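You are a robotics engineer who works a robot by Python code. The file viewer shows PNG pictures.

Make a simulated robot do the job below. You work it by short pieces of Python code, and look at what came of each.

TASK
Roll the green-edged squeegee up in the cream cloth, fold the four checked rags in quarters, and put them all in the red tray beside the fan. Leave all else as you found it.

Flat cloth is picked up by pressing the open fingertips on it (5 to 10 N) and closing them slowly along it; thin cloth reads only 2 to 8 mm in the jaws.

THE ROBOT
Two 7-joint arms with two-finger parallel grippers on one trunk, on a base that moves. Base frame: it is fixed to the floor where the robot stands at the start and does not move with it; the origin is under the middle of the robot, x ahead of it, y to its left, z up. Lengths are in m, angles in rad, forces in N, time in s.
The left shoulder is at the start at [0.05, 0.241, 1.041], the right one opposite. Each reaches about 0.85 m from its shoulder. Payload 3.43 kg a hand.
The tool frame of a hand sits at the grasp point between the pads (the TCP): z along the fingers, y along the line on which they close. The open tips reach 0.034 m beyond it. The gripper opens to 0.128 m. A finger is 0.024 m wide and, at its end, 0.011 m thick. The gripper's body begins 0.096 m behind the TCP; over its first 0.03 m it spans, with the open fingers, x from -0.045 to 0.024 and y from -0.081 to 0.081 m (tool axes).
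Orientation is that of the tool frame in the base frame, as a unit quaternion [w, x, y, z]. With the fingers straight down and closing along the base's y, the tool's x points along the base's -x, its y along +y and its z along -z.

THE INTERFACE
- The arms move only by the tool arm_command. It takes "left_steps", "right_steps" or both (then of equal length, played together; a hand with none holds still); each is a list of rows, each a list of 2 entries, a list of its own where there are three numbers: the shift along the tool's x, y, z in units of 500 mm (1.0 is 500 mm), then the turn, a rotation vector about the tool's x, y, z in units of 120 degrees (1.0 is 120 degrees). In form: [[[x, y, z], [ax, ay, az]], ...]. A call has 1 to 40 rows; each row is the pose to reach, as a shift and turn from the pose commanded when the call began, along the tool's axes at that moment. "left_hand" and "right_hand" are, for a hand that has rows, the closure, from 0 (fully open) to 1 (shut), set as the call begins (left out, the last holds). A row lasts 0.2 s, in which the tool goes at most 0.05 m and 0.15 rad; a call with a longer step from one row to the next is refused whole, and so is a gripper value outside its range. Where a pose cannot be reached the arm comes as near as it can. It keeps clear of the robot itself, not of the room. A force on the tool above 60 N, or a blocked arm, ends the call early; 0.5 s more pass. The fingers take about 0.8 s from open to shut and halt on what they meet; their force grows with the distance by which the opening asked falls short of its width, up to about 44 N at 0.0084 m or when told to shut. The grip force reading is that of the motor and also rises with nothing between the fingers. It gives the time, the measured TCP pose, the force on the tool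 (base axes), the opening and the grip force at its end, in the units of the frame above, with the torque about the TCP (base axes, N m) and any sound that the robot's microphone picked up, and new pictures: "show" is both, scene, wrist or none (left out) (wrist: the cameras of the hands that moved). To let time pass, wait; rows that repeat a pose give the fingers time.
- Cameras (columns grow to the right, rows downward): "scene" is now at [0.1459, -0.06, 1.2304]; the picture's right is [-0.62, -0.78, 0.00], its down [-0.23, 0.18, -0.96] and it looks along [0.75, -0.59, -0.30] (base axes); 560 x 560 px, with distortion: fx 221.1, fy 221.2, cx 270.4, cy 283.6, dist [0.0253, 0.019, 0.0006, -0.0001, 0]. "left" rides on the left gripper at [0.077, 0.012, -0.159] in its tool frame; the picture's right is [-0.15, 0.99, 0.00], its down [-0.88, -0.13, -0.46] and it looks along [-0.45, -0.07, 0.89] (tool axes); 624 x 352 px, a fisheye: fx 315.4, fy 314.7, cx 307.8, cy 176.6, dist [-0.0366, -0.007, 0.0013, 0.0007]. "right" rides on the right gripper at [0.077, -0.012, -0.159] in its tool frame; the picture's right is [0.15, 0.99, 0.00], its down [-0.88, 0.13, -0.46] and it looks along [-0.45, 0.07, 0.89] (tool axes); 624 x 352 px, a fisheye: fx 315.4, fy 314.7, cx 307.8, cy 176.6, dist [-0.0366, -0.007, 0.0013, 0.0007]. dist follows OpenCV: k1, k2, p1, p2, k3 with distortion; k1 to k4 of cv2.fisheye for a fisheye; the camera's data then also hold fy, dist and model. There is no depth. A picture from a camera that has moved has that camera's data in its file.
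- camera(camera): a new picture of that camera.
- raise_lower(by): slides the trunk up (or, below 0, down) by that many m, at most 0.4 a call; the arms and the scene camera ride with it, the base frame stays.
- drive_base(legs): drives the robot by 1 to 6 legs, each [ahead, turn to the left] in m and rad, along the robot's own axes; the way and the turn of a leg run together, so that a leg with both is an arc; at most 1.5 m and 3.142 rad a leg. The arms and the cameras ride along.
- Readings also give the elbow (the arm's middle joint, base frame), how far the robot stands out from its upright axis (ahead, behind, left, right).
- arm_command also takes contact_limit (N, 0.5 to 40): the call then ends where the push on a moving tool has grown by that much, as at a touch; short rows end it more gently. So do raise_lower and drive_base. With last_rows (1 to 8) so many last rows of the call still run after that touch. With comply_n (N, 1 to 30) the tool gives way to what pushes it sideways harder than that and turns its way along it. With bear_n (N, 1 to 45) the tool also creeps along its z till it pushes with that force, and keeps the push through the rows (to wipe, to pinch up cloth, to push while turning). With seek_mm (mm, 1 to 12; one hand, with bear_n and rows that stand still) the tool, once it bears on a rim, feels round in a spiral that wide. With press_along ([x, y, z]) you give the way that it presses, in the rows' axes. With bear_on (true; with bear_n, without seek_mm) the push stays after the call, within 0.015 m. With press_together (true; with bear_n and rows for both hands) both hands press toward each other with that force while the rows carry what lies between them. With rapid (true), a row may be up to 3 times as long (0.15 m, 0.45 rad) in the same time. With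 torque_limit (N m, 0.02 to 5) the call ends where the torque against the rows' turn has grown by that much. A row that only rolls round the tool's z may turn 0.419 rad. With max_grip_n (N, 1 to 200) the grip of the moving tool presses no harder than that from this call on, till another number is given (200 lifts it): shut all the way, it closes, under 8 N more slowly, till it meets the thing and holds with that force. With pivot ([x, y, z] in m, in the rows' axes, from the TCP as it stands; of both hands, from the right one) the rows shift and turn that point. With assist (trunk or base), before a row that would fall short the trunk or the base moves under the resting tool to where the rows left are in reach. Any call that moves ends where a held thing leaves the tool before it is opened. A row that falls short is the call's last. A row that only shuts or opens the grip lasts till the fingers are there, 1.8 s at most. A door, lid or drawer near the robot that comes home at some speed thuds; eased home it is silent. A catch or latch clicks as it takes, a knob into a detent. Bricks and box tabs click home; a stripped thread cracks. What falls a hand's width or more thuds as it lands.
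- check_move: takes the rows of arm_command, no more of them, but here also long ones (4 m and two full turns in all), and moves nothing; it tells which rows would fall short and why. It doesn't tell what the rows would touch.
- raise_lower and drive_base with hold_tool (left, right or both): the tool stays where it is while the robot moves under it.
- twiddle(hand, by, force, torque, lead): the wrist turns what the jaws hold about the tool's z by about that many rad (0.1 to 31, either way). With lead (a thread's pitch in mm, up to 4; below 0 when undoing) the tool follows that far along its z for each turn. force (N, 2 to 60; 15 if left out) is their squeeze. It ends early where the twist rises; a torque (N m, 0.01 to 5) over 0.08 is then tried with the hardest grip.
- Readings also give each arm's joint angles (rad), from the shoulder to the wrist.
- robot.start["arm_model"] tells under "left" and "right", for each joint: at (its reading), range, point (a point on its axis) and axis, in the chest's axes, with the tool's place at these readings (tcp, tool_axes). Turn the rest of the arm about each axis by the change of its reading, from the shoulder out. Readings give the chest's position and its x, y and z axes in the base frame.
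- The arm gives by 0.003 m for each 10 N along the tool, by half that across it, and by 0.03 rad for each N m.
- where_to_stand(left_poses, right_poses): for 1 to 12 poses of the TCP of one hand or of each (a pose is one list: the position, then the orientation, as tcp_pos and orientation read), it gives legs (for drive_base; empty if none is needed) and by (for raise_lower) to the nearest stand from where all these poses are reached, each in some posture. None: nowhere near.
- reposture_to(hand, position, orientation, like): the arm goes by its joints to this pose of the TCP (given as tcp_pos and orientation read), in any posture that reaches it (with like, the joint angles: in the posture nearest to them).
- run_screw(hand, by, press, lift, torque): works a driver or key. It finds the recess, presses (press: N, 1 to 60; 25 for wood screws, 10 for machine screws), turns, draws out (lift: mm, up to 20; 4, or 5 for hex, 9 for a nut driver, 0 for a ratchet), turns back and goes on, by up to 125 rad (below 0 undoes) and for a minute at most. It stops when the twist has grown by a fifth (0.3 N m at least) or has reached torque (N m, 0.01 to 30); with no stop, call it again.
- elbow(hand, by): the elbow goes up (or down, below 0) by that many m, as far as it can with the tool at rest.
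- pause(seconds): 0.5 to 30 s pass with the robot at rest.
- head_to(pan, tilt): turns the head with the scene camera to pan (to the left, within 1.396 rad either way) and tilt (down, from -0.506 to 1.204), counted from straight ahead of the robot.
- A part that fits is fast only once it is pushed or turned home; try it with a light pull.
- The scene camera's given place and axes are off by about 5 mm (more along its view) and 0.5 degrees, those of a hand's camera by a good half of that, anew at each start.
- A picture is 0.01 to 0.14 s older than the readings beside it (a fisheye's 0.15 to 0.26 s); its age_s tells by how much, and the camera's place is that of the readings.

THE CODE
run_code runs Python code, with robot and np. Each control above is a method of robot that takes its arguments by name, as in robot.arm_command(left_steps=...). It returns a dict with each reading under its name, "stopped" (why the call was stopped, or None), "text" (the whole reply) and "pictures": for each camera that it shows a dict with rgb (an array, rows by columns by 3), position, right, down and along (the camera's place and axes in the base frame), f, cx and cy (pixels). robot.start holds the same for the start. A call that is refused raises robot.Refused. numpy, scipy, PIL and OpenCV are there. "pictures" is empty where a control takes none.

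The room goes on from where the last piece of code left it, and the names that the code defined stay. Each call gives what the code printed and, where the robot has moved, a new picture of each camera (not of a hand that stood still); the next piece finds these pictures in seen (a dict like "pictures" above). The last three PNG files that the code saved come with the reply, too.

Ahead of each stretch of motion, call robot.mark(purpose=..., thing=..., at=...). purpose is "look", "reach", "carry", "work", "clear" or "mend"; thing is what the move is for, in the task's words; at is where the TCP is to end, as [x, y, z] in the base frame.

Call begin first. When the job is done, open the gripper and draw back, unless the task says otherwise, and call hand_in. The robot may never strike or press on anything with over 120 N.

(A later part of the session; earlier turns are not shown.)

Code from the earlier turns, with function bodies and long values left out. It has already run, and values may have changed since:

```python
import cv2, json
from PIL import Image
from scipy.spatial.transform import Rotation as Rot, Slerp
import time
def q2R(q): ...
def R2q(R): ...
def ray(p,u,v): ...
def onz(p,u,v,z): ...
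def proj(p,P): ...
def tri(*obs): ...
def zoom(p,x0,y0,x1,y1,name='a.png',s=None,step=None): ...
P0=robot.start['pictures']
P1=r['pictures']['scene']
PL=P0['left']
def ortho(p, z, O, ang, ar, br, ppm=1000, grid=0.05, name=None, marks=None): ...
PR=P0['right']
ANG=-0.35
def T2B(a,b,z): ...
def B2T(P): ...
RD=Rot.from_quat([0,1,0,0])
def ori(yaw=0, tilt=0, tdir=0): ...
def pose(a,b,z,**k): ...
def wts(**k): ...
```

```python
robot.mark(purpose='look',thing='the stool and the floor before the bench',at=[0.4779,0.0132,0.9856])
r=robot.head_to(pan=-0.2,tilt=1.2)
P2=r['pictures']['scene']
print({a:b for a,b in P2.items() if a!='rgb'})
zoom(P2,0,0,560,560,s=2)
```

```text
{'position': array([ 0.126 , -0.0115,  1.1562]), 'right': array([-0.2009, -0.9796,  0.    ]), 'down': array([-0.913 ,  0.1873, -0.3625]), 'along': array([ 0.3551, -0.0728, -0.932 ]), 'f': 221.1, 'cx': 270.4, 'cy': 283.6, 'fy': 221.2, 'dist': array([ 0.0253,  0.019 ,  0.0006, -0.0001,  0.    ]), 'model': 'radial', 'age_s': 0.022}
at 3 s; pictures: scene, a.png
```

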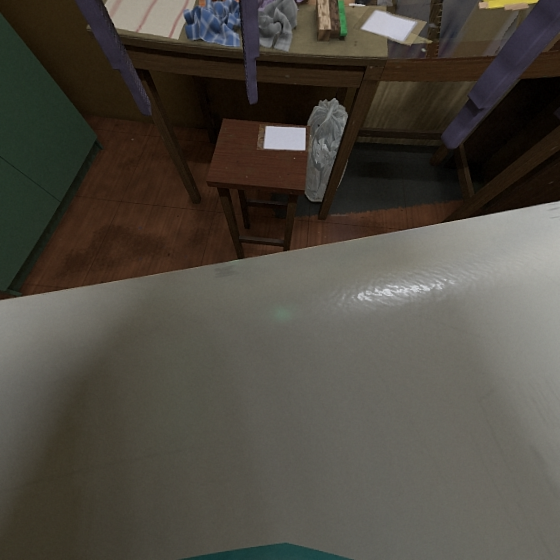

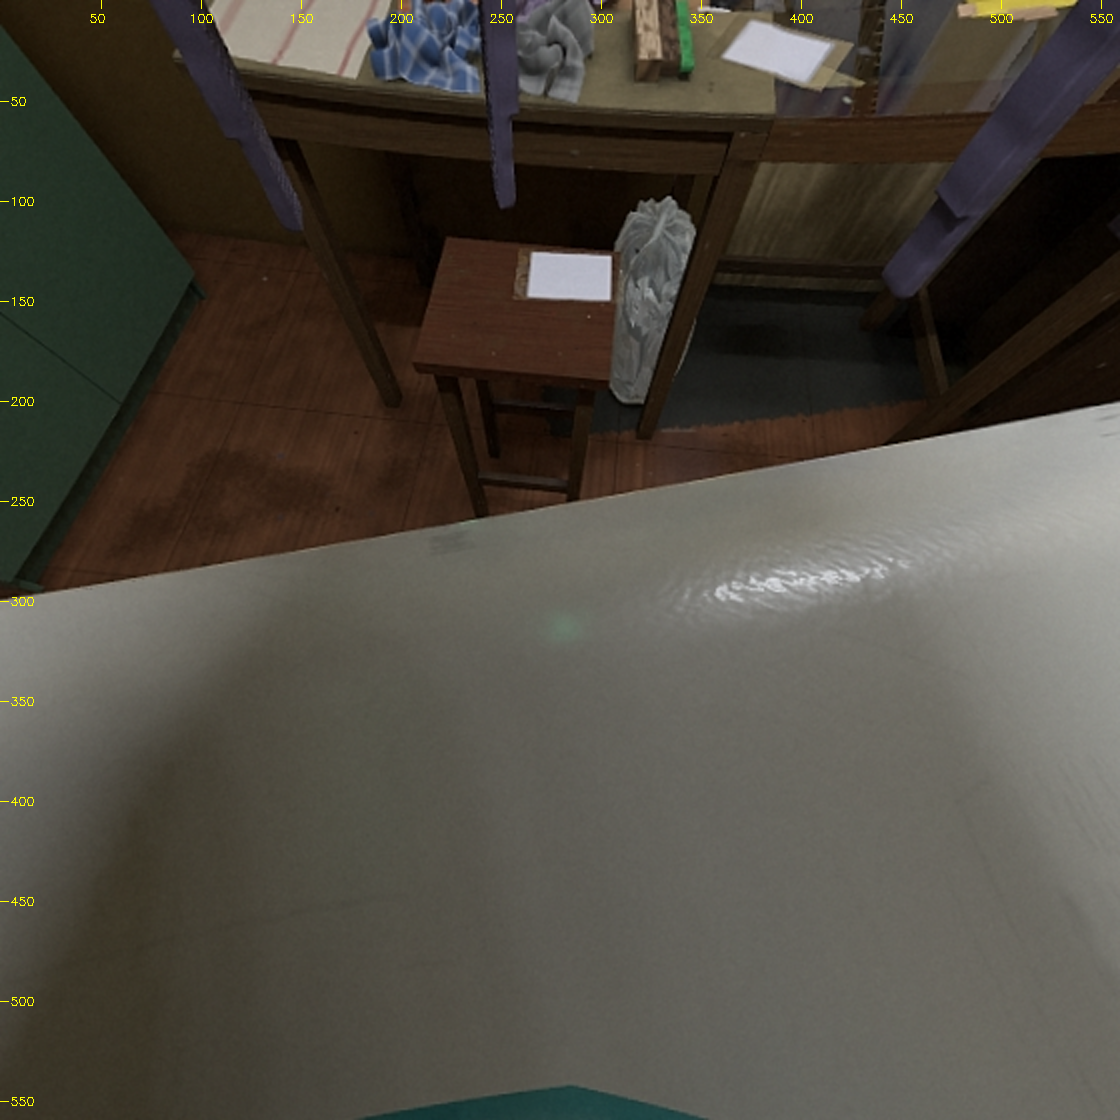

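```python
def wts(label='',**k):
    r=robot.where_to_stand(**k)
    if r.get('legs') is None: print(label,'None'); return
    x,y,h=0.0014,-0.004,0.002
    for d,t in (r.get('legs') or []):
        if abs(t)<1e-6: x+=d*np.cos(h); y+=d*np.sin(h)
        else: x+=d/t*(np.sin(h+t)-np.sin(h)); y-=d/t*(np.cos(h+t)-np.cos(h))
        h+=t
    print(label,'-> table frame',B2T([x,y,0])[:2],round(h-ANG,2),'by',r['by'])
t0=time.time()
for a in (1.2,1.3,1.35,1.4):
    wts(f'both {a}',right_poses=[pose(a,0.45,0.78)],left_poses=[pose(a,0.72,0.78)])
for a in (1.3,1.35,1.4,1.45,1.5):
    wts(f'r {a}',right_poses=[pose(a,0.25,0.78)])
for a in (1.3,1.35,1.4,1.45):
    wts(f'both right table {a}',right_poses=[pose(a,-0.75,0.85)],left_poses=[pose(a,-0.3,0.85)])
print(time.time()-t0)
print('stool',tri((P1,306,377),(P2,207,181.5),(PL,360,191)),tri((P1,416,435),(P2,305,190),(P0['scene'],208,447)),tri((P1,336,331),(P2,223,118.5),(P0['scene'],105,400)))
```

```text
both 1.2 -> table frame [0.7187 0.6585] 0.09 by 0.0
both 1.3 -> table frame [0.7187 0.6585] -0.17 by 0.0
both 1.35 None
both 1.4 None
r 1.3 -> table frame [0.7187 0.6585] 0.35 by 0.0
r 1.35 -> table frame [0.7187 0.6585] 0.61 by 0.0
r 1.4 -> table frame [0.7187 0.6585] 0.61 by 0.0
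r 1.45 None
r 1.5 None
both right table 1.3 -> table frame [ 0.7982 -0.4307] 0.09 by 0.0
both right table 1.35 -> table frame [ 0.8949 -0.4746] 0.09 by 0.0
both right table 1.4 -> table frame [ 0.8949 -0.4746] 0.09 by 0.0
both right table 1.45 -> table frame [ 0.9208 -0.5449] 0.09 by 0.0
1.6093478202819824
stool (array([0.7177, 0.0763, 0.6057]), [0.0057, 0.0038, 0.0047]) (array([ 0.5781, -0.2021,  0.6611]), [0.001, 0.0034, 0.0028]) (array([ 0.9424, -0.011 ,  0.6478]), [0.0025, 0.0041, 0.0052])
at 3 s; pictures: scene
```

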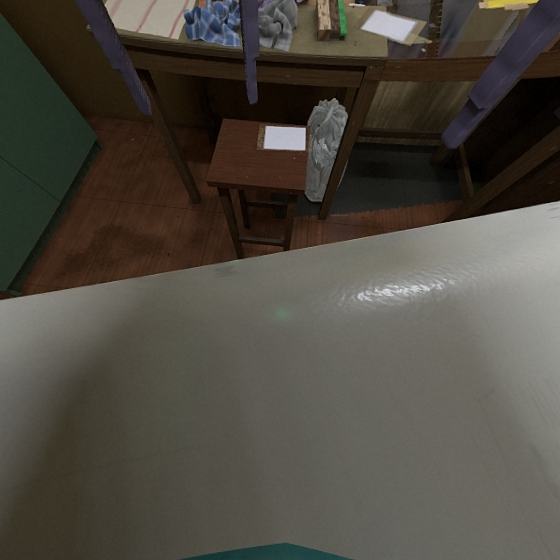

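```python
from scipy.optimize import least_squares
AM=robot.start['arm_model']
def fk(hand,q,full=False):
    m=AM[hand]; R=np.eye(3); p=np.zeros(3); pts=[]
    for i in range(7):
        pt=np.array(m['point'][i]); ax=np.array(m['axis'][i]); ax=ax/np.linalg.norm(ax)
        pts.append(R@pt+p)
        Ri=Rot.from_rotvec(ax*(q[i]-m['at'][i])).as_matrix()
        p=p+R@(pt-Ri@pt); R=R@Ri
    tcp=R@np.array(m['tcp'])+p; Rt=R@np.array(m['tool_axes']).T
    return (tcp,Rt,pts) if full else (tcp,Rt)
def ik(hand,pos,Rm,q0,w=0.02):
    lo,hi=np.array(AM[hand]['range']).T
    def f(q):
        p,R=fk(hand,q)
        return np.r_[(p-pos)*10,Rot.from_matrix(R@Rm.T).as_rotvec()*2,w*(q-q0)]
    s=least_squares(f,np.clip(q0,lo+.03,hi-.03),bounds=(lo+.02,hi-.02),max_nfev=60)
    p,R=fk(hand,s.x)
    return s.x,np.linalg.norm(p-pos),np.linalg.norm(Rot.from_matrix(R@Rm.T).as_rotvec())
qR=np.array(AM['right']['at'])
for sg in ([1,1,-1,1,-1,1,-1],[1,1,1,1,1,1,1],[1,1,-1,1,-1,-1,-1],[1,1,1,1,1,-1,1],[1,1,1,1,-1,1,-1],[1,1,-1,1,1,1,1]):
    p,R,pts=fk('left',qR*sg,True); print(sg,p,R[:,0],R[:,2],pts[3])
print(fk('left',np.zeros(7),True)); print(fk('right',np.zeros(7),True))
```

```text
[1, 1, -1, 1, -1, 1, -1] [0.3798 0.3044 0.035 ] [-0.9348 -0.1695  0.3122] [ 0.3135 -0.8068  0.5008] [0.095  0.5197 0.1297]
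[1, 1, 1, 1, 1, 1, 1] [ 0.358   0.3606 -0.0696] [-1.     -0.0012 -0.0005] [ 0.0005  0.001  -1.    ] [0.0984 0.5109 0.1461]
[1, 1, -1, 1, -1, -1, -1] [ 0.221   0.6875 -0.1898] [ 0.1932 -0.4083 -0.8921] [-0.3595  0.8166 -0.4516] [0.095  0.5197 0.1297]
[1, 1, 1, 1, 1, -1, 1] [0.3443 0.369  0.4018] [ 0.3913 -0.9186  0.0559] [-0.0573  0.0363  0.9977] [0.0984 0.5109 0.1461]
[1, 1, 1, 1, -1, 1, -1] [0.234  0.1942 0.2792] [-0.8132  0.2496 -0.5257] [-0.5249 -0.7046  0.4775] [0.0984 0.5109 0.1461]
[1, 1, -1, 1, 1, 1, 1] [ 0.1267  0.4709 -0.2352] [-0.5537 -0.4202  0.719 ] [-0.7588 -0.1012 -0.6435] [0.095  0.5197 0.1297]
(array([ 0.05  ,  0.241 , -0.8459]), array([[-1.    ,  0.0001, -0.    ],
       [ 0.0001,  1.    ,  0.0001],
       [ 0.    ,  0.0001, -1.    ]]), [array([0.05  , 0.1767, 0.    ]), array([0.05  , 0.2411, 0.    ]), array([ 0.05  ,  0.2411, -0.093 ]), array([ 0.07  ,  0.2412, -0.31  ]), array([ 0.05  ,  0.2411, -0.406 ]), array([ 0.05  ,  0.2411, -0.6099]), array([ 0.05  ,  0.2411, -0.6649])])
(array([ 0.0502, -0.2413, -0.846 ]), array([[-1.    , -0.    , -0.    ],
       [-0.    ,  1.    , -0.0001],
       [ 0.    , -0.0001, -1.    ]]), [array([ 0.05  , -0.1768,  0.    ]), array([ 0.05  , -0.2412,  0.    ]), array([ 0.05  , -0.2412, -0.0929]), array([ 0.07  , -0.2413, -0.31  ]), array([ 0.0501, -0.2412, -0.4059]), array([ 0.0501, -0.2413, -0.61  ]), array([ 0.0501, -0.2413, -0.665 ])])
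at 3 s; pictures: none, as the robot has not moved
```

```python
from scipy.ndimage import gaussian_filter1d
ST=dict(robot.start); CMD={'left':None,'right':None}
def upd(r):
    for k,v in r.items():
        if k not in('pictures','text'): ST[k]=v
    return r
def meas(h): return np.array(ST[h+'_tcp_pos'],float),q2R(ST[h+'_orientation'])
def cur(h):
    p,R=meas(h); c=CMD[h]
    if c is not None and np.linalg.norm(c[0]-p)<0.004 and (c[1].inv()*R).magnitude()<0.03: return c
    return p,R
def dense(start,wps,v,w,smooth=True):
    # time-parametrised path (unit: rows) through waypoints
    P=[start[0]]+[np.array(x[0],float) for x in wps]; Rs=[start[1]]
    for x in wps: Rs.append(x[1] if x[1] is not None else Rs[-1])
    d=[]
    for i,x in enumerate(wps):
        vv=x[2] if len(x)>2 else v
        d.append(max(np.linalg.norm(P[i+1]-P[i])/vv,(Rs[i].inv()*Rs[i+1]).magnitude()/w,1e-3))
    return np.array(P),Rot.concatenate(Rs),np.array(d)
def plan(paths,v=0.04,w=0.12,hold=0,pre=0):
    D={h:dense(cur(h),wp,v,w) for h,wp in paths.items()}
    ns=set(len(D[h][2]) for h in D)
    if len(ns)==1:
        d=np.max([D[h][2] for h in D],0); ds={h:d for h in D}
    else:
        T=max(D[h][2].sum() for h in D); ds={h:D[h][2]*T/D[h][2].sum() for h in D}
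    out={};poses={}
    for h in D:
        P,Rs,_=D[h]; t=np.r_[0,np.cumsum(ds[h])]; T=t[-1]
        n=max(1,int(np.ceil(T+(1.0 if T>3 else 0))))
        if T>3:
            vel=np.ones(n); vel[0]=0.55; vel[-1]=0.45; s=np.cumsum(vel); s=s/s[-1]*T
        else: s=np.arange(1,n+1)/n*T
        s=np.clip(np.r_[np.zeros(pre),s,np.full(hold,T)],0,T)
        pp=np.stack([np.interp(s,t,P[:,k]) for k in range(3)],1); RR=Slerp(t,Rs)(s)
        p0,R0=cur(h); rows=[]
        for a,b in zip(pp,RR):
            rows.append([list(map(float,R0.inv().apply(a-p0)/0.5)),list(map(float,(R0.inv()*b).as_rotvec()/(2*np.pi/3)))])
        out[h+'_steps']=rows; poses[h]=(pp,RR)
    return out,poses
def brief(r,hs=('left','right')):
    s='t=%.1f'%r['time']+(' STOPPED: %s'%r['stopped'] if r['stopped'] else '')
    for h in hs:
        s+='\n  %s T=%s F=%s open=%.4f gf=%.1f q=%s'%(h,B2T(r[h+'_tcp_pos']),np.array(r[h+'_wrist_force']),r[h+'_opening'],r[h+'_grip_force'],np.round(r[h+'_joint angles'],2))
    known=('time','left_','right_','trunk travel','robot x','stands out','chest','head pan','at ')
    for l in r['text'].split('\n'):
        if l.strip() and not l.startswith(known): s+='\n  > '+l
    print(s)
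def chk(L=None,R=None,**k):
    paths={h:p for h,p in(('left',L),('right',R)) if p is not None}
    rows,_=plan(paths,**k); r=robot.check_move(**rows); print(len(list(rows.values())[0]),'rows:',r['text']); return r
def go(L=None,R=None,gl=None,gr=None,v=0.04,w=0.12,hold=0,pre=0,quiet=False,**kw):
    paths={h:p for h,p in(('left',L),('right',R)) if p is not None}
    rows,poses=plan(paths,v,w,hold,pre)
    n=len(list(rows.values())[0])
    assert n<=40,n
    if gl is not None: kw['left_hand']=float(gl)
    if gr is not None: kw['right_hand']=float(gr)
    r=upd(robot.arm_command(**rows,**kw))
    for h in paths:
        CMD[h]=(poses[h][0][-1],poses[h][1][-1]) if (not r['stopped'] and 'bear_n' not in kw) else None
    if not quiet or r['stopped']: brief(r,list(paths))
    return r
def clo(width): return float(np.clip(1-width/0.128,0,1))
chk(L=[(np.array([0.36,0.30,0.99]),RD)])
for q in ([-0.206,2.056,0.494,1.974,2.106,-1.604,0.584],):
    print(fk('right',np.array(q)))
for e in (1.2,1.5,2.0):
    q,ep,er=ik('right',np.array([0.36,-0.30,-0.05]),RD.as_matrix(),np.array([-0.206,e,0.494,1.974,2.106,-1.604,0.584])); print(q,ep,er,fk('right',q,True)[2][3])
```

```text
9 rows: every row is in reach
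(array([ 0.358 , -0.3605, -0.0699]), array([[-1.    ,  0.0008,  0.    ],
       [ 0.0008,  1.    , -0.0009],
       [-0.    , -0.0009, -1.    ]]))
[-0.3721  2.154   0.7508  1.9881  2.1855 -1.6046  0.7507] 1.681948684603831e-05 9.623896757245932e-05 [ 0.1299 -0.4924  0.1644]
[-0.3405  2.1739  0.7065  1.9881  2.202  -1.5824  0.7347] 1.2720388381842945e-05 7.058619804990062e-05 [ 0.1267 -0.4891  0.1707]
[-0.2798  2.2196  0.6177  1.988   2.2394 -1.5349  0.6987] 6.084849033491845e-06 2.7410028282644313e-05 [ 0.12   -0.4812  0.1844]
at 3 s; pictures: scene
```

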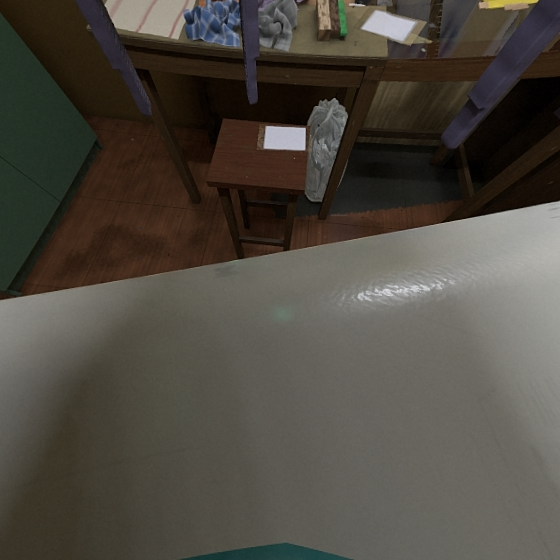

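```python
robot.mark(purpose='look',thing='my footprint beside the stool',at=[0.33,0.32,0.99])
Rb=Rot.from_euler('y',0.55)*RD
print(Rb.apply([0,0,1]))
r=go(L=[(np.array([0.33,0.32,0.99]),Rb)],show='wrist')
print(r['stands out'],r['left_elbow'])
PB=r['pictures']['left']
zoom(PB,0,0,624,352,s=2)
r=upd(robot.head_to(pan=-0.1,tilt=0.6)); P3=r['pictures']['scene']
zoom(P3,120,150,480,420,'b.png',s=4)
```

```text
[-0.5227  0.     -0.8525]
t=5.6
  left T=[0.1998 0.4141 0.9899] F=[ 1.1 -0.5 -1.8] open=0.1280 gf=0.1 q=[ 2.41  0.91 -2.24  1.68  2.38 -2.01  0.68]
  > left joints allow a turn about the tool's z of: [3.665, -2.443]
[0.51, 0.28, 0.55, 0.58] [0.195, 0.476, 1.184]
at 7 s; pictures: scene, left, a.png, b.png
```

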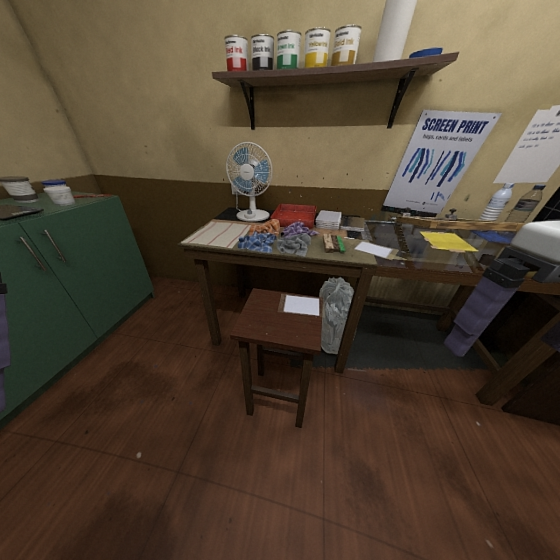

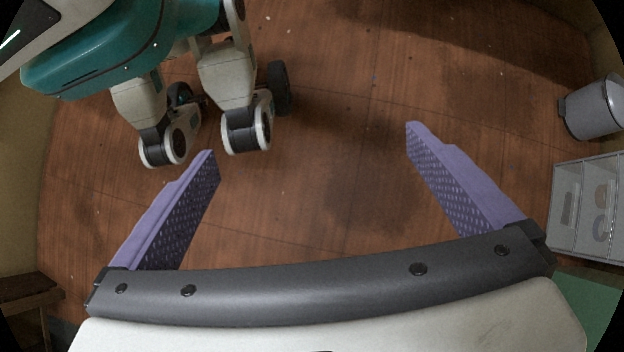

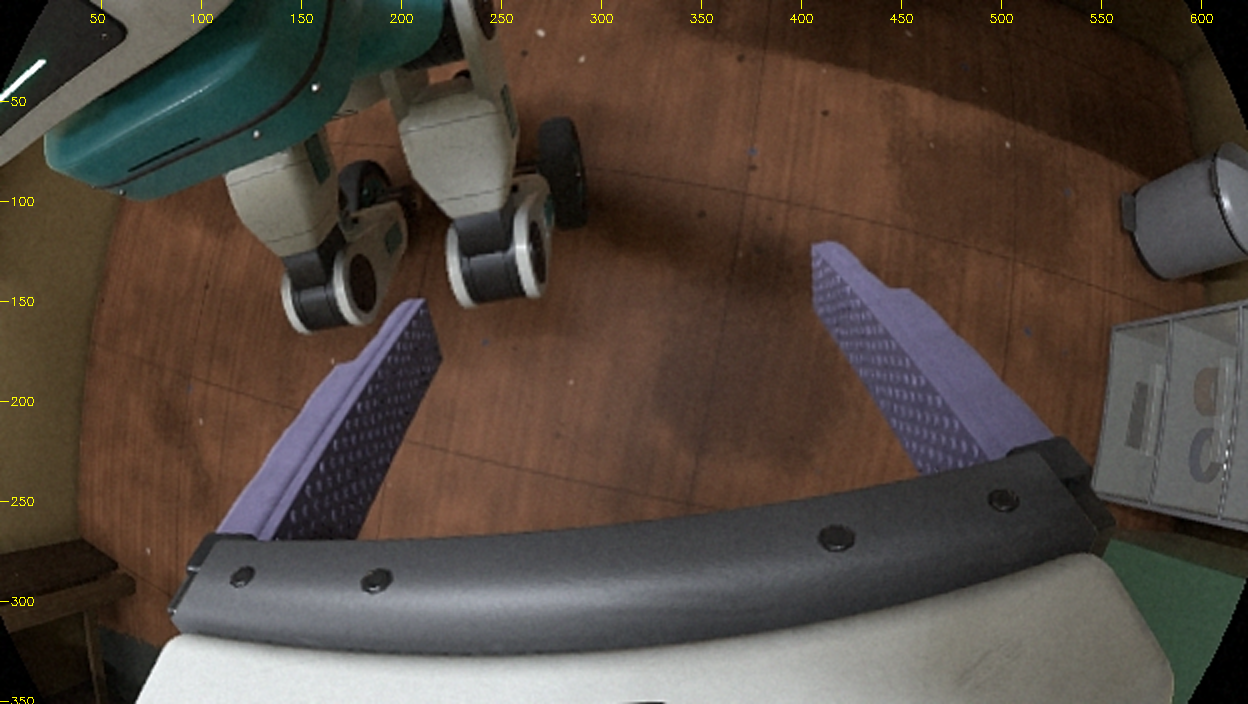

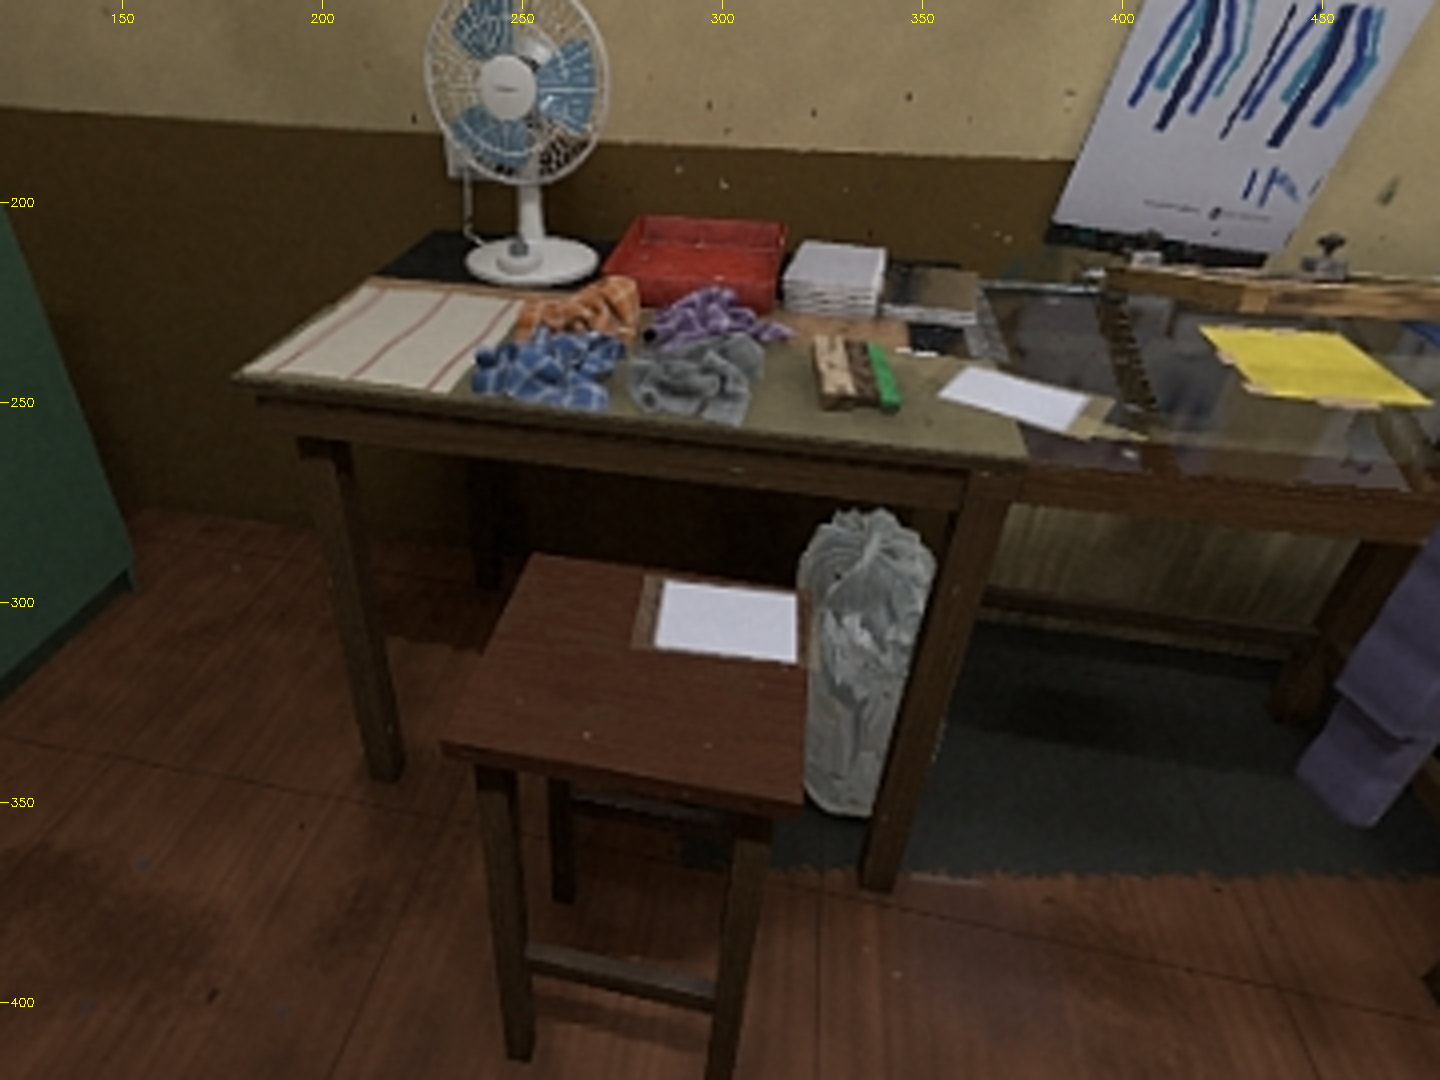

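```python
print('wheel front',onz(PB,292,110,0.1),onz(PB,277,113,0.1),'top',onz(PB,284,75,0.2),onz(PB,269,75,0.2),'back',onz(PB,284,60,0.15),'rw',onz(PB,170,92,0.2),onz(PB,185,82,0.15))
print('knee L outer',tri((PB,266,149),(PR,514,51)),'knee L inner',tri((PB,236,153),(PR,487,41)))
print('knee R',tri((PB,181,162),(PR,432,22)),tri((PB,152,166),(PR,397,12)))
print('belly',[onz(PB,65,99,z) for z in (0.8,0.85,0.9)])
for n,(u,v) in dict(sFL=(250,415),sFR=(300,427),sBL=(260,375),tL=(217,345),tR=(339,373),tBL=(241,297)).items(): print(n,B2T(onz(P3,u,v,0)))
for z in (0.58,0.6,0.62): print(z,[B2T(onz(P3,u,v,z))[:2] for u,v in[(230,335),(320,350),(253,288)]])
for z in (0.73,0.75,0.77): print(z,[B2T(onz(P3,u,v,z))[:2] for u,v in[(177.5,243.5),(376,263.5),(228,207)]])
ortho(P3,0.75,(0,0),ANG,(0.9,1.9),(-0.4,0.9),1000,0.1,'a.png')
ortho(P3,0.0,(0,0),ANG,(0.0,2.0),(-0.8,1.6),500,0.2,'c.png');
```

```text
wheel front [0.0194 0.2312 0.1   ] [0.0221 0.1769 0.1   ] top [-0.0766  0.2278  0.2   ] [-0.0859  0.1777  0.2   ] back [-0.1579  0.2283  0.15  ] rw [-0.1031 -0.1962  0.2   ] [-0.1522 -0.1568  0.15  ]
knee L outer (array([0.1972, 0.1803, 0.3869]), [0.0029, 0.0029]) knee L inner (array([0.1957, 0.0942, 0.3691]), [0.0004, 0.0004])
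knee R (array([ 0.1955, -0.0752,  0.3652]), [0.0008, 0.0008]) (array([ 0.195 , -0.1718,  0.3737]), [0.0017, 0.0017])
belly [array([ 0.125, -0.104,  0.8  ]), array([ 0.1554, -0.0443,  0.85  ]), array([0.1858, 0.0153, 0.9   ])]
sFL [0.6758 0.2868 0.    ]
sFR [0.6847 0.0314 0.    ]
sBL [0.9022 0.3008 0.    ]
tL [1.0462 0.6493 0.    ]
tR [ 1.0338 -0.1561  0.    ]
tBL [1.5871 0.6786 0.    ]
0.58 [array([0.6704, 0.3324]), array([0.6836, 0.0043]), array([0.9769, 0.3425])]
0.6 [array([0.6538, 0.3232]), array([0.6666, 0.0057]), array([0.9504, 0.333 ])]
0.62 [array([0.6373, 0.3141]), array([0.6496, 0.007 ]), array([0.924 , 0.3235])]
0.73 [array([1.0557, 0.7643]), array([ 1.0836, -0.1884]), array([1.737 , 0.7802])]
0.75 [array([1.0176, 0.7339]), array([ 1.0443, -0.1784]), array([1.67  , 0.7492])]
0.77 [array([0.9794, 0.7035]), array([ 1.005 , -0.1685]), array([1.603 , 0.7181])]
at 7 s; pictures: a.png, c.png
```

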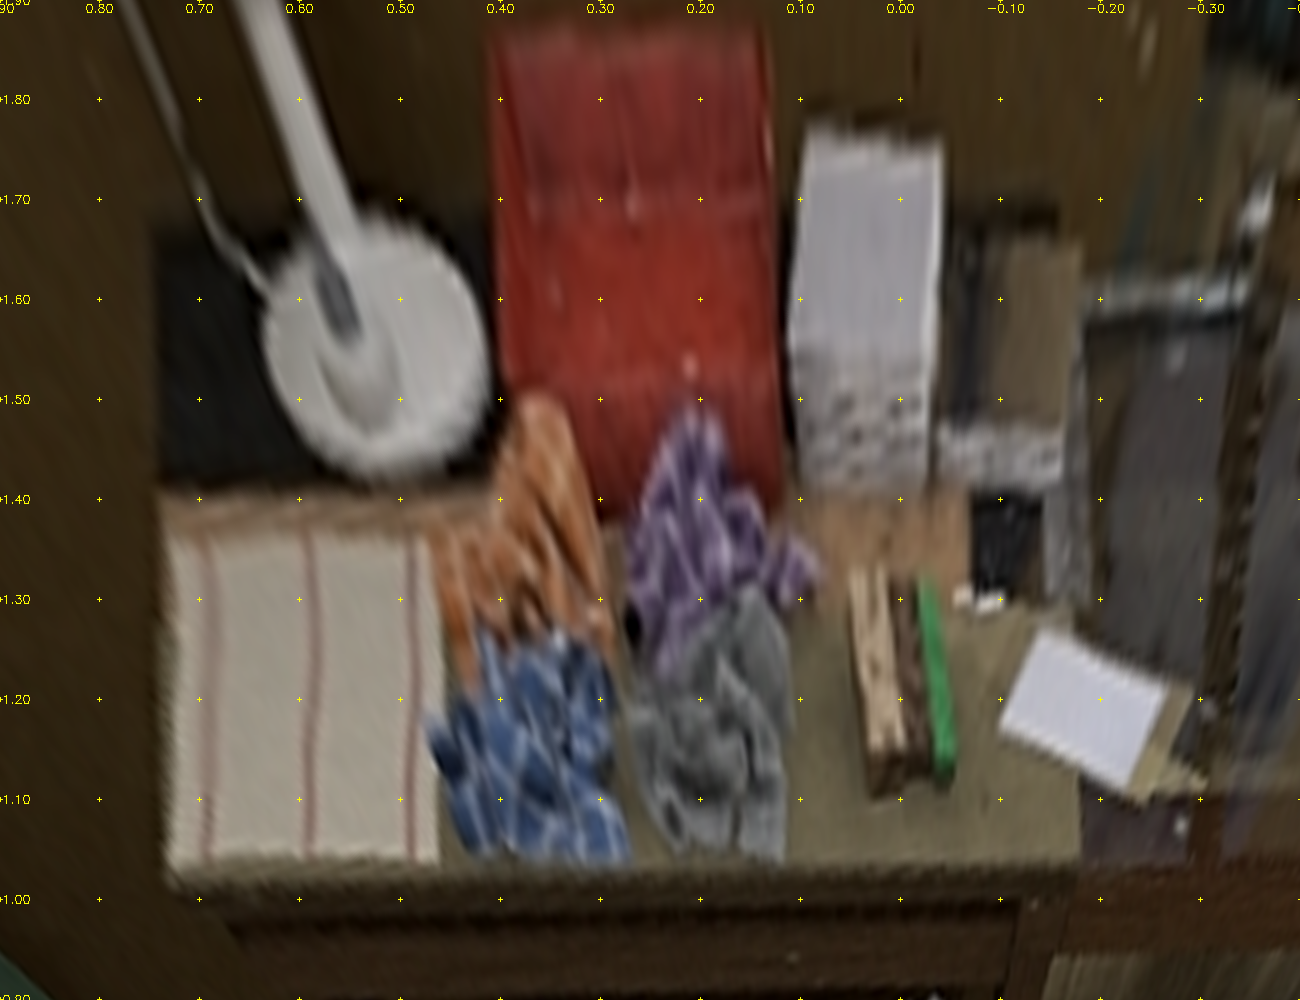

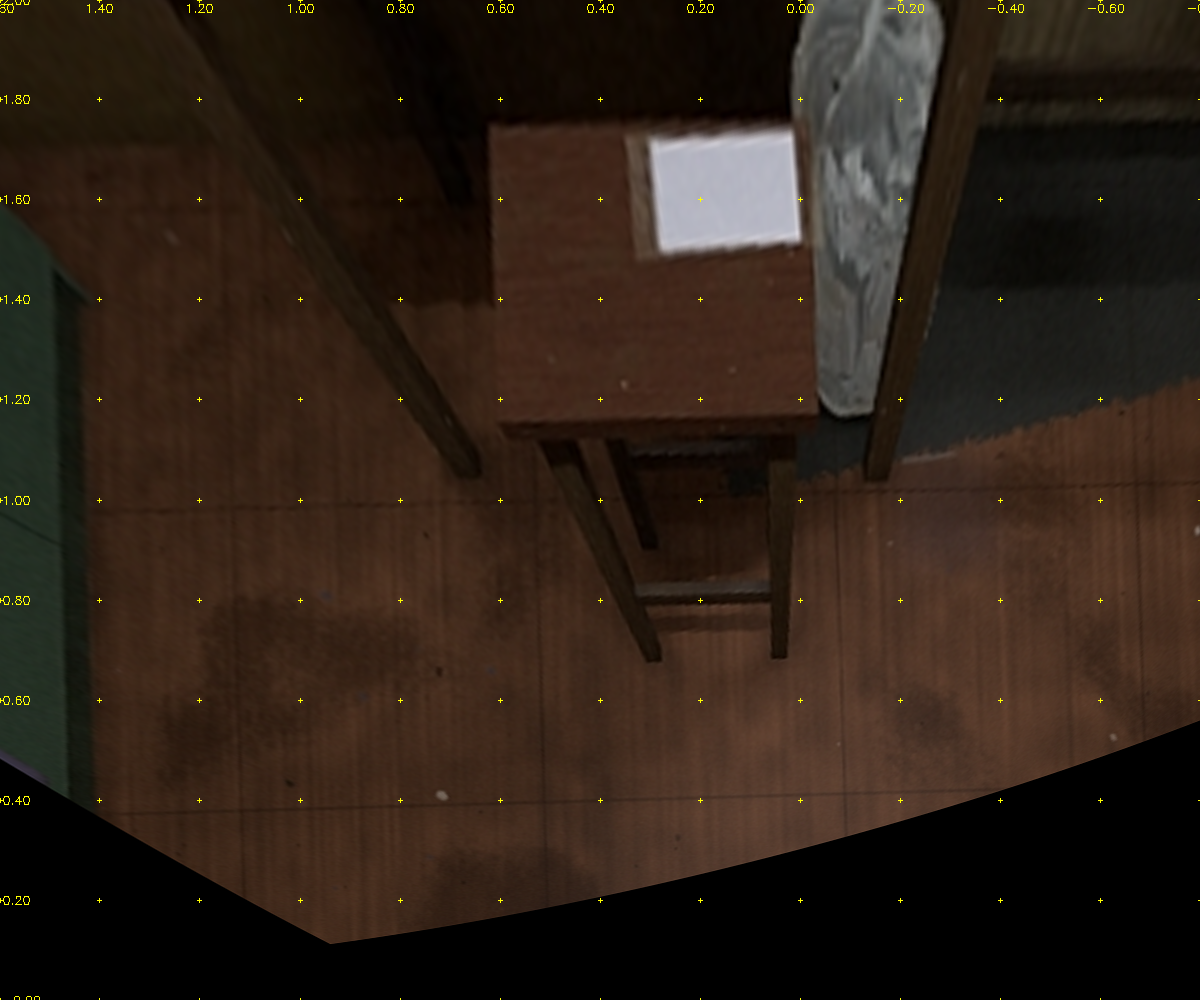

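```python
ANG=-0.325
print(B2T(onz(P3,230,335,0.6)),B2T(onz(P3,253,288,0.6)),B2T(onz(P3,217,345,0)),B2T(onz(P3,177.5,243.5,0.75)),B2T(onz(P3,376,263.5,0.75)))
def rob():
    x,y,h=ST['robot x, y, heading']; p=B2T([x,y,0]); return p[0],p[1],h-ANG
a0,b0,h0=rob(); print(rob())
Rr=0.22; ae,be=0.46,0.585
h=1.0
for i in range(20):
    sa,sb=ae-Rr*np.sin(h),be-Rr*(1-np.cos(h)); h=np.arctan2(sb-b0,sa-a0)
d=np.hypot(sa-a0,sb-b0); print(h,d)
legs=[[0.0,float(h-h0)],[float(d),0.0],[float(Rr*h),float(-h)]]
robot.mark(purpose='reach',thing='the green-edged squeegee',at=list(map(float,T2B(ae+0.358,be-0.36,0.971))))
r=upd(robot.drive_base(legs=legs)); CMD={'left':None,'right':None}
brief(r); print(rob())
P4=r['pictures']['scene']
zoom(P4,0,0,560,560,s=2)
```

```text
[0.6617 0.3068 0.6   ] [0.9585 0.3091 0.6   ] [1.0621 0.623  0.    ] [1.0356 0.7082 0.75  ] [ 1.0395 -0.2045  0.75  ]
(np.float64(0.002603946160408746), np.float64(-0.0033435706054594618), 0.327)
1.0619476626732547 0.5445072415261429
t=15.0
  left T=[0.8043 0.9033 0.9899] F=[ 1.5  0.  -1. ] open=0.1280 gf=0.0 q=[ 2.41  0.9  -2.24  1.68  2.38 -2.01  0.68]
  right T=[0.8177 0.2221 0.9706] F=[-1.  -0.9 -1.3] open=0.1280 gf=0.0 q=[-0.21  2.05  0.49  1.97 -1.04  1.6  -2.56]
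(np.float64(0.4653493451112942), np.float64(0.5881809815052589), -0.022999999999999965)
at 15 s; pictures: scene, right, left, a.png
```

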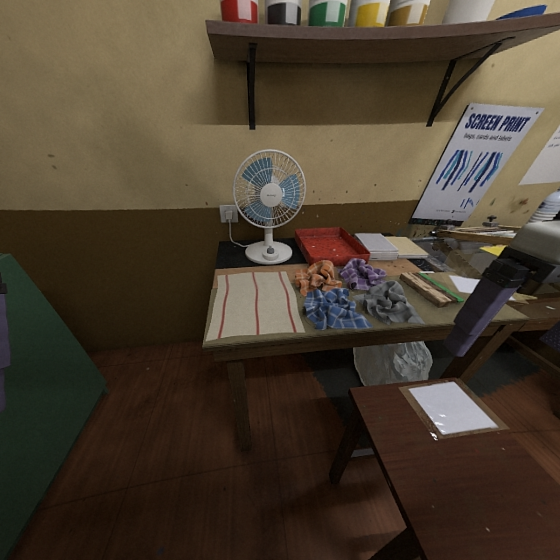

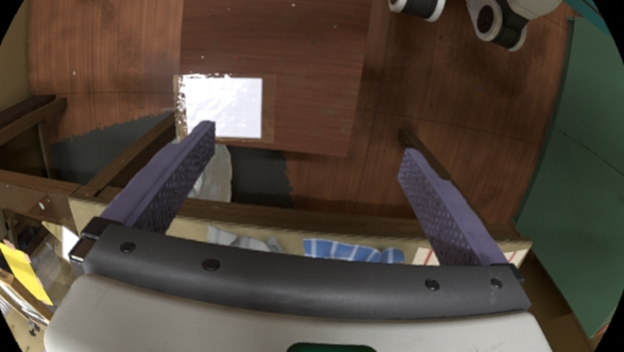

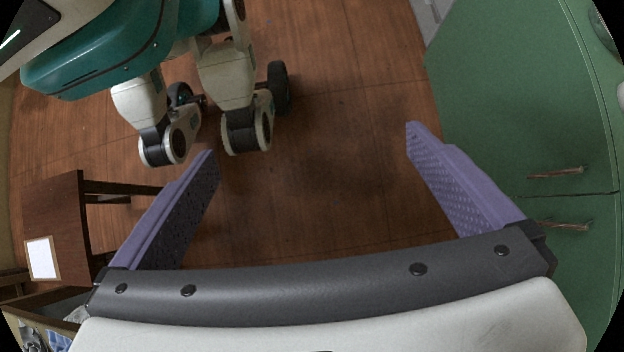

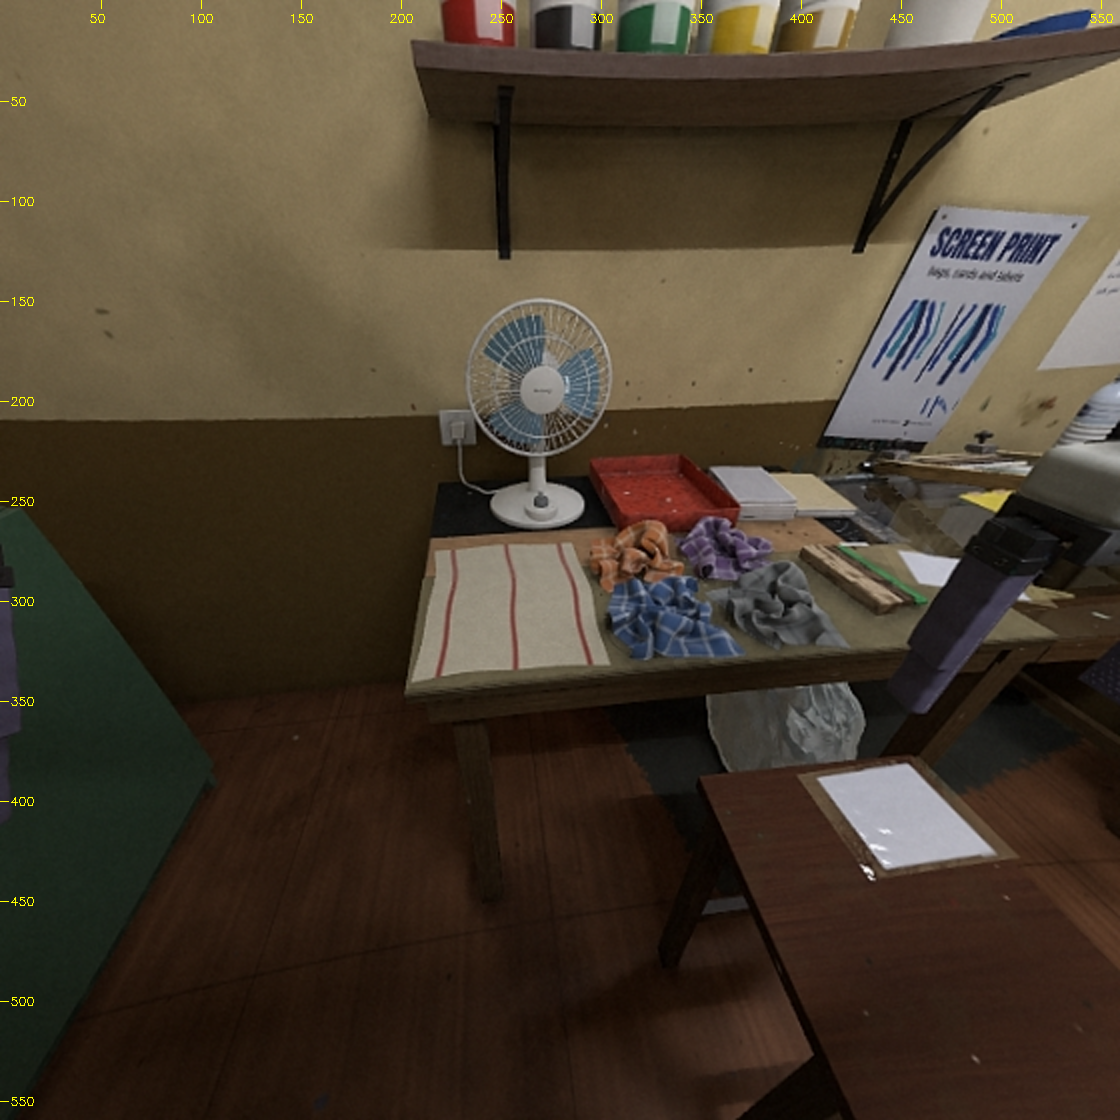

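```python
PR4=seen['right']; PL4=seen['left']
def tT(*o):
    X,e=tri(*o); return B2T(X),e
print('stool BL',tT((P3,253,288),(P4,349.5,388),(PR4,347,156)))
print('stool FL',tT((P3,230,335),(PL4,79,170),(PL,360,191)))
print('stool leg',B2T(onz(P4,333,483,0)),B2T(onz(P4,329,480,0)))
print('table leg',B2T(onz(P4,241,450,0)),B2T(onz(P4,250,449,0)))
print('table FL',tT((P3,177.5,243.5),(P4,202.5,343.5),(PR4,531,241)))
print('cloth FR',tT((P3,230.5,247.5),(P4,304,331.5)),'cloth BL',tT((P3,211,221),(P4,217,274)))
print('tray back top L',tT((P3,279,203.5),(P4,295,229)),'R',tT((P3,316,205),(P4,340,227)),'front R',tT((P3,313,219),(P4,369,252)))
print('fan top',tT((P3,249,142),(P4,269,149)),'hub',tT((P3,246,171),(P4,271,195)))
zoom(P4,190,210,480,360,'b.png',s=5)
ortho(P4,0.75,(0,0),ANG,(1.0,1.8),(-0.3,0.8),1200,0.1,'a.png');
```

```text
stool BL (array([0.9574, 0.3101, 0.5992]), [0.0017, 0.0032, 0.0019])
stool FL (array([0.67  , 0.3115, 0.5875]), [0.0017, 0.0021, 0.0036])
stool leg [0.9056 0.2853 0.    ] [ 0.9159  0.2983 -0.    ]
table leg [1.0594 0.6591 0.    ] [1.0579 0.6185 0.    ]
table FL (array([1.0287, 0.7026, 0.7498]), [0.0036, 0.0035, 0.0069])
cloth FR (array([1.0365, 0.4351, 0.7564]), [0.0013, 0.0013]) cloth BL (array([1.3749, 0.6932, 0.7502]), [0.0013, 0.0013])
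tray back top L (array([1.6653, 0.327 , 0.8035]), [0.0006, 0.0006]) R (array([1.6891, 0.0836, 0.7975]), [0.0033, 0.0033]) front R (array([1.3861, 0.083 , 0.8025]), [0.0025, 0.0025])
fan top (array([1.5225, 0.4724, 1.1493]), [0.0, 0.0]) hub (array([1.4469, 0.4744, 1.0189]), [0.0022, 0.0022])
at 15 s; pictures: b.png, a.png
```

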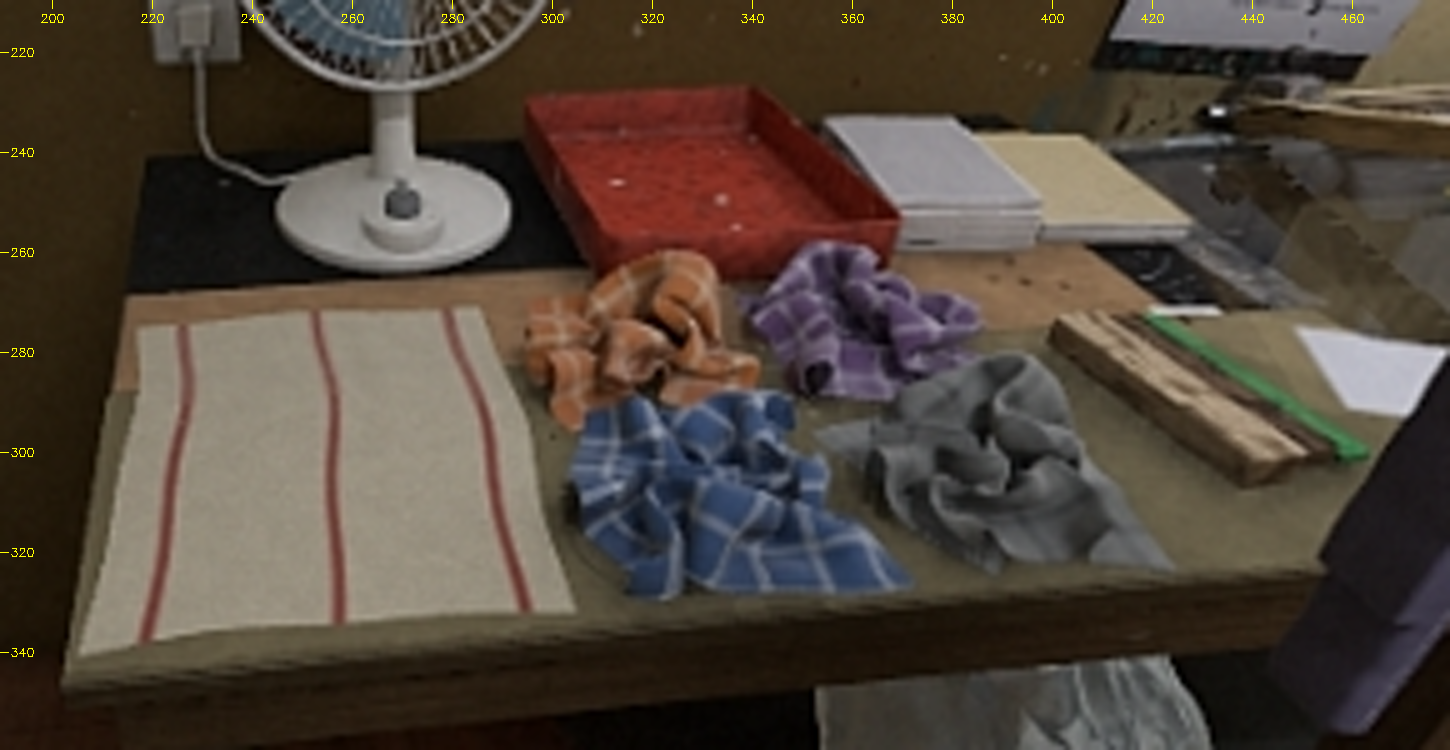

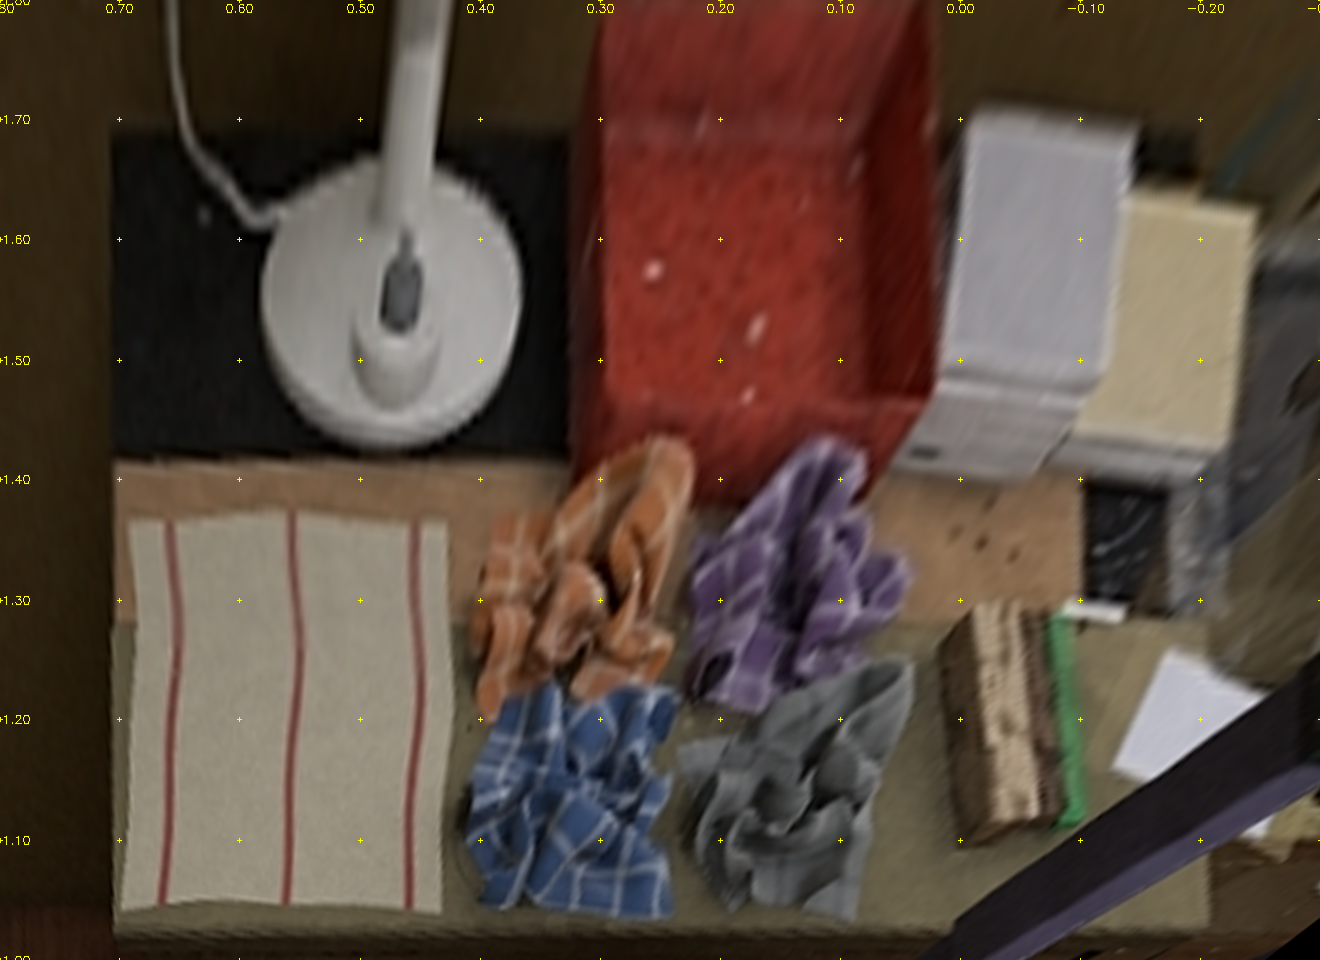

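```python
for p in (P0['scene'],P1,P3,P2): print(p['position'],p['along'])
robot.mark(purpose='reach',thing='the green-edged squeegee',at=list(map(float,T2B(0.78+0.358,0.585-0.36,0.971))))
r=upd(robot.drive_base(legs=[[0.315,0.023]])); CMD={'left':None,'right':None}
brief(r); print(rob())
r=upd(robot.head_to(pan=-0.2,tilt=0.8)); P5=r['pictures']['scene']; print(P5['position'],B2T(P5['position']))
zoom(P5,0,0,560,560,s=2)
ortho(P5,0.75,(0,0),ANG,(1.0,1.8),(-0.3,0.8),1200,0.1,'b.png');
```

```text
[ 0.1459 -0.06    1.2304] [ 0.7494 -0.5921 -0.2963]
[0.1608 0.0282 1.2161] [ 0.8595  0.2675 -0.4355]
[ 0.1608 -0.0092  1.2026] [ 0.8205 -0.0832 -0.5656]
[ 0.126  -0.0115  1.1562] [ 0.3551 -0.0728 -0.932 ]
t=17.4
  left T=[1.1066 0.9064 0.9899] F=[-0.1 -0.1 -2.2] open=0.1280 gf=0.0 q=[ 2.41  0.9  -2.24  1.68  2.38 -2.01  0.68]
  right T=[1.1344 0.2257 0.9706] F=[ 0.9  0.1 -0.2] open=0.1280 gf=0.2 q=[-0.21  2.06  0.49  1.97 -1.04  1.6  -2.56]
(np.float64(0.7754455876520971), np.float64(0.5876707246331858), 0.0020000000000000018)
[1.0615 0.2439 1.1851] [0.9281 0.5701 1.1851]
at 18 s; pictures: scene, right, left, a.png, b.png
```

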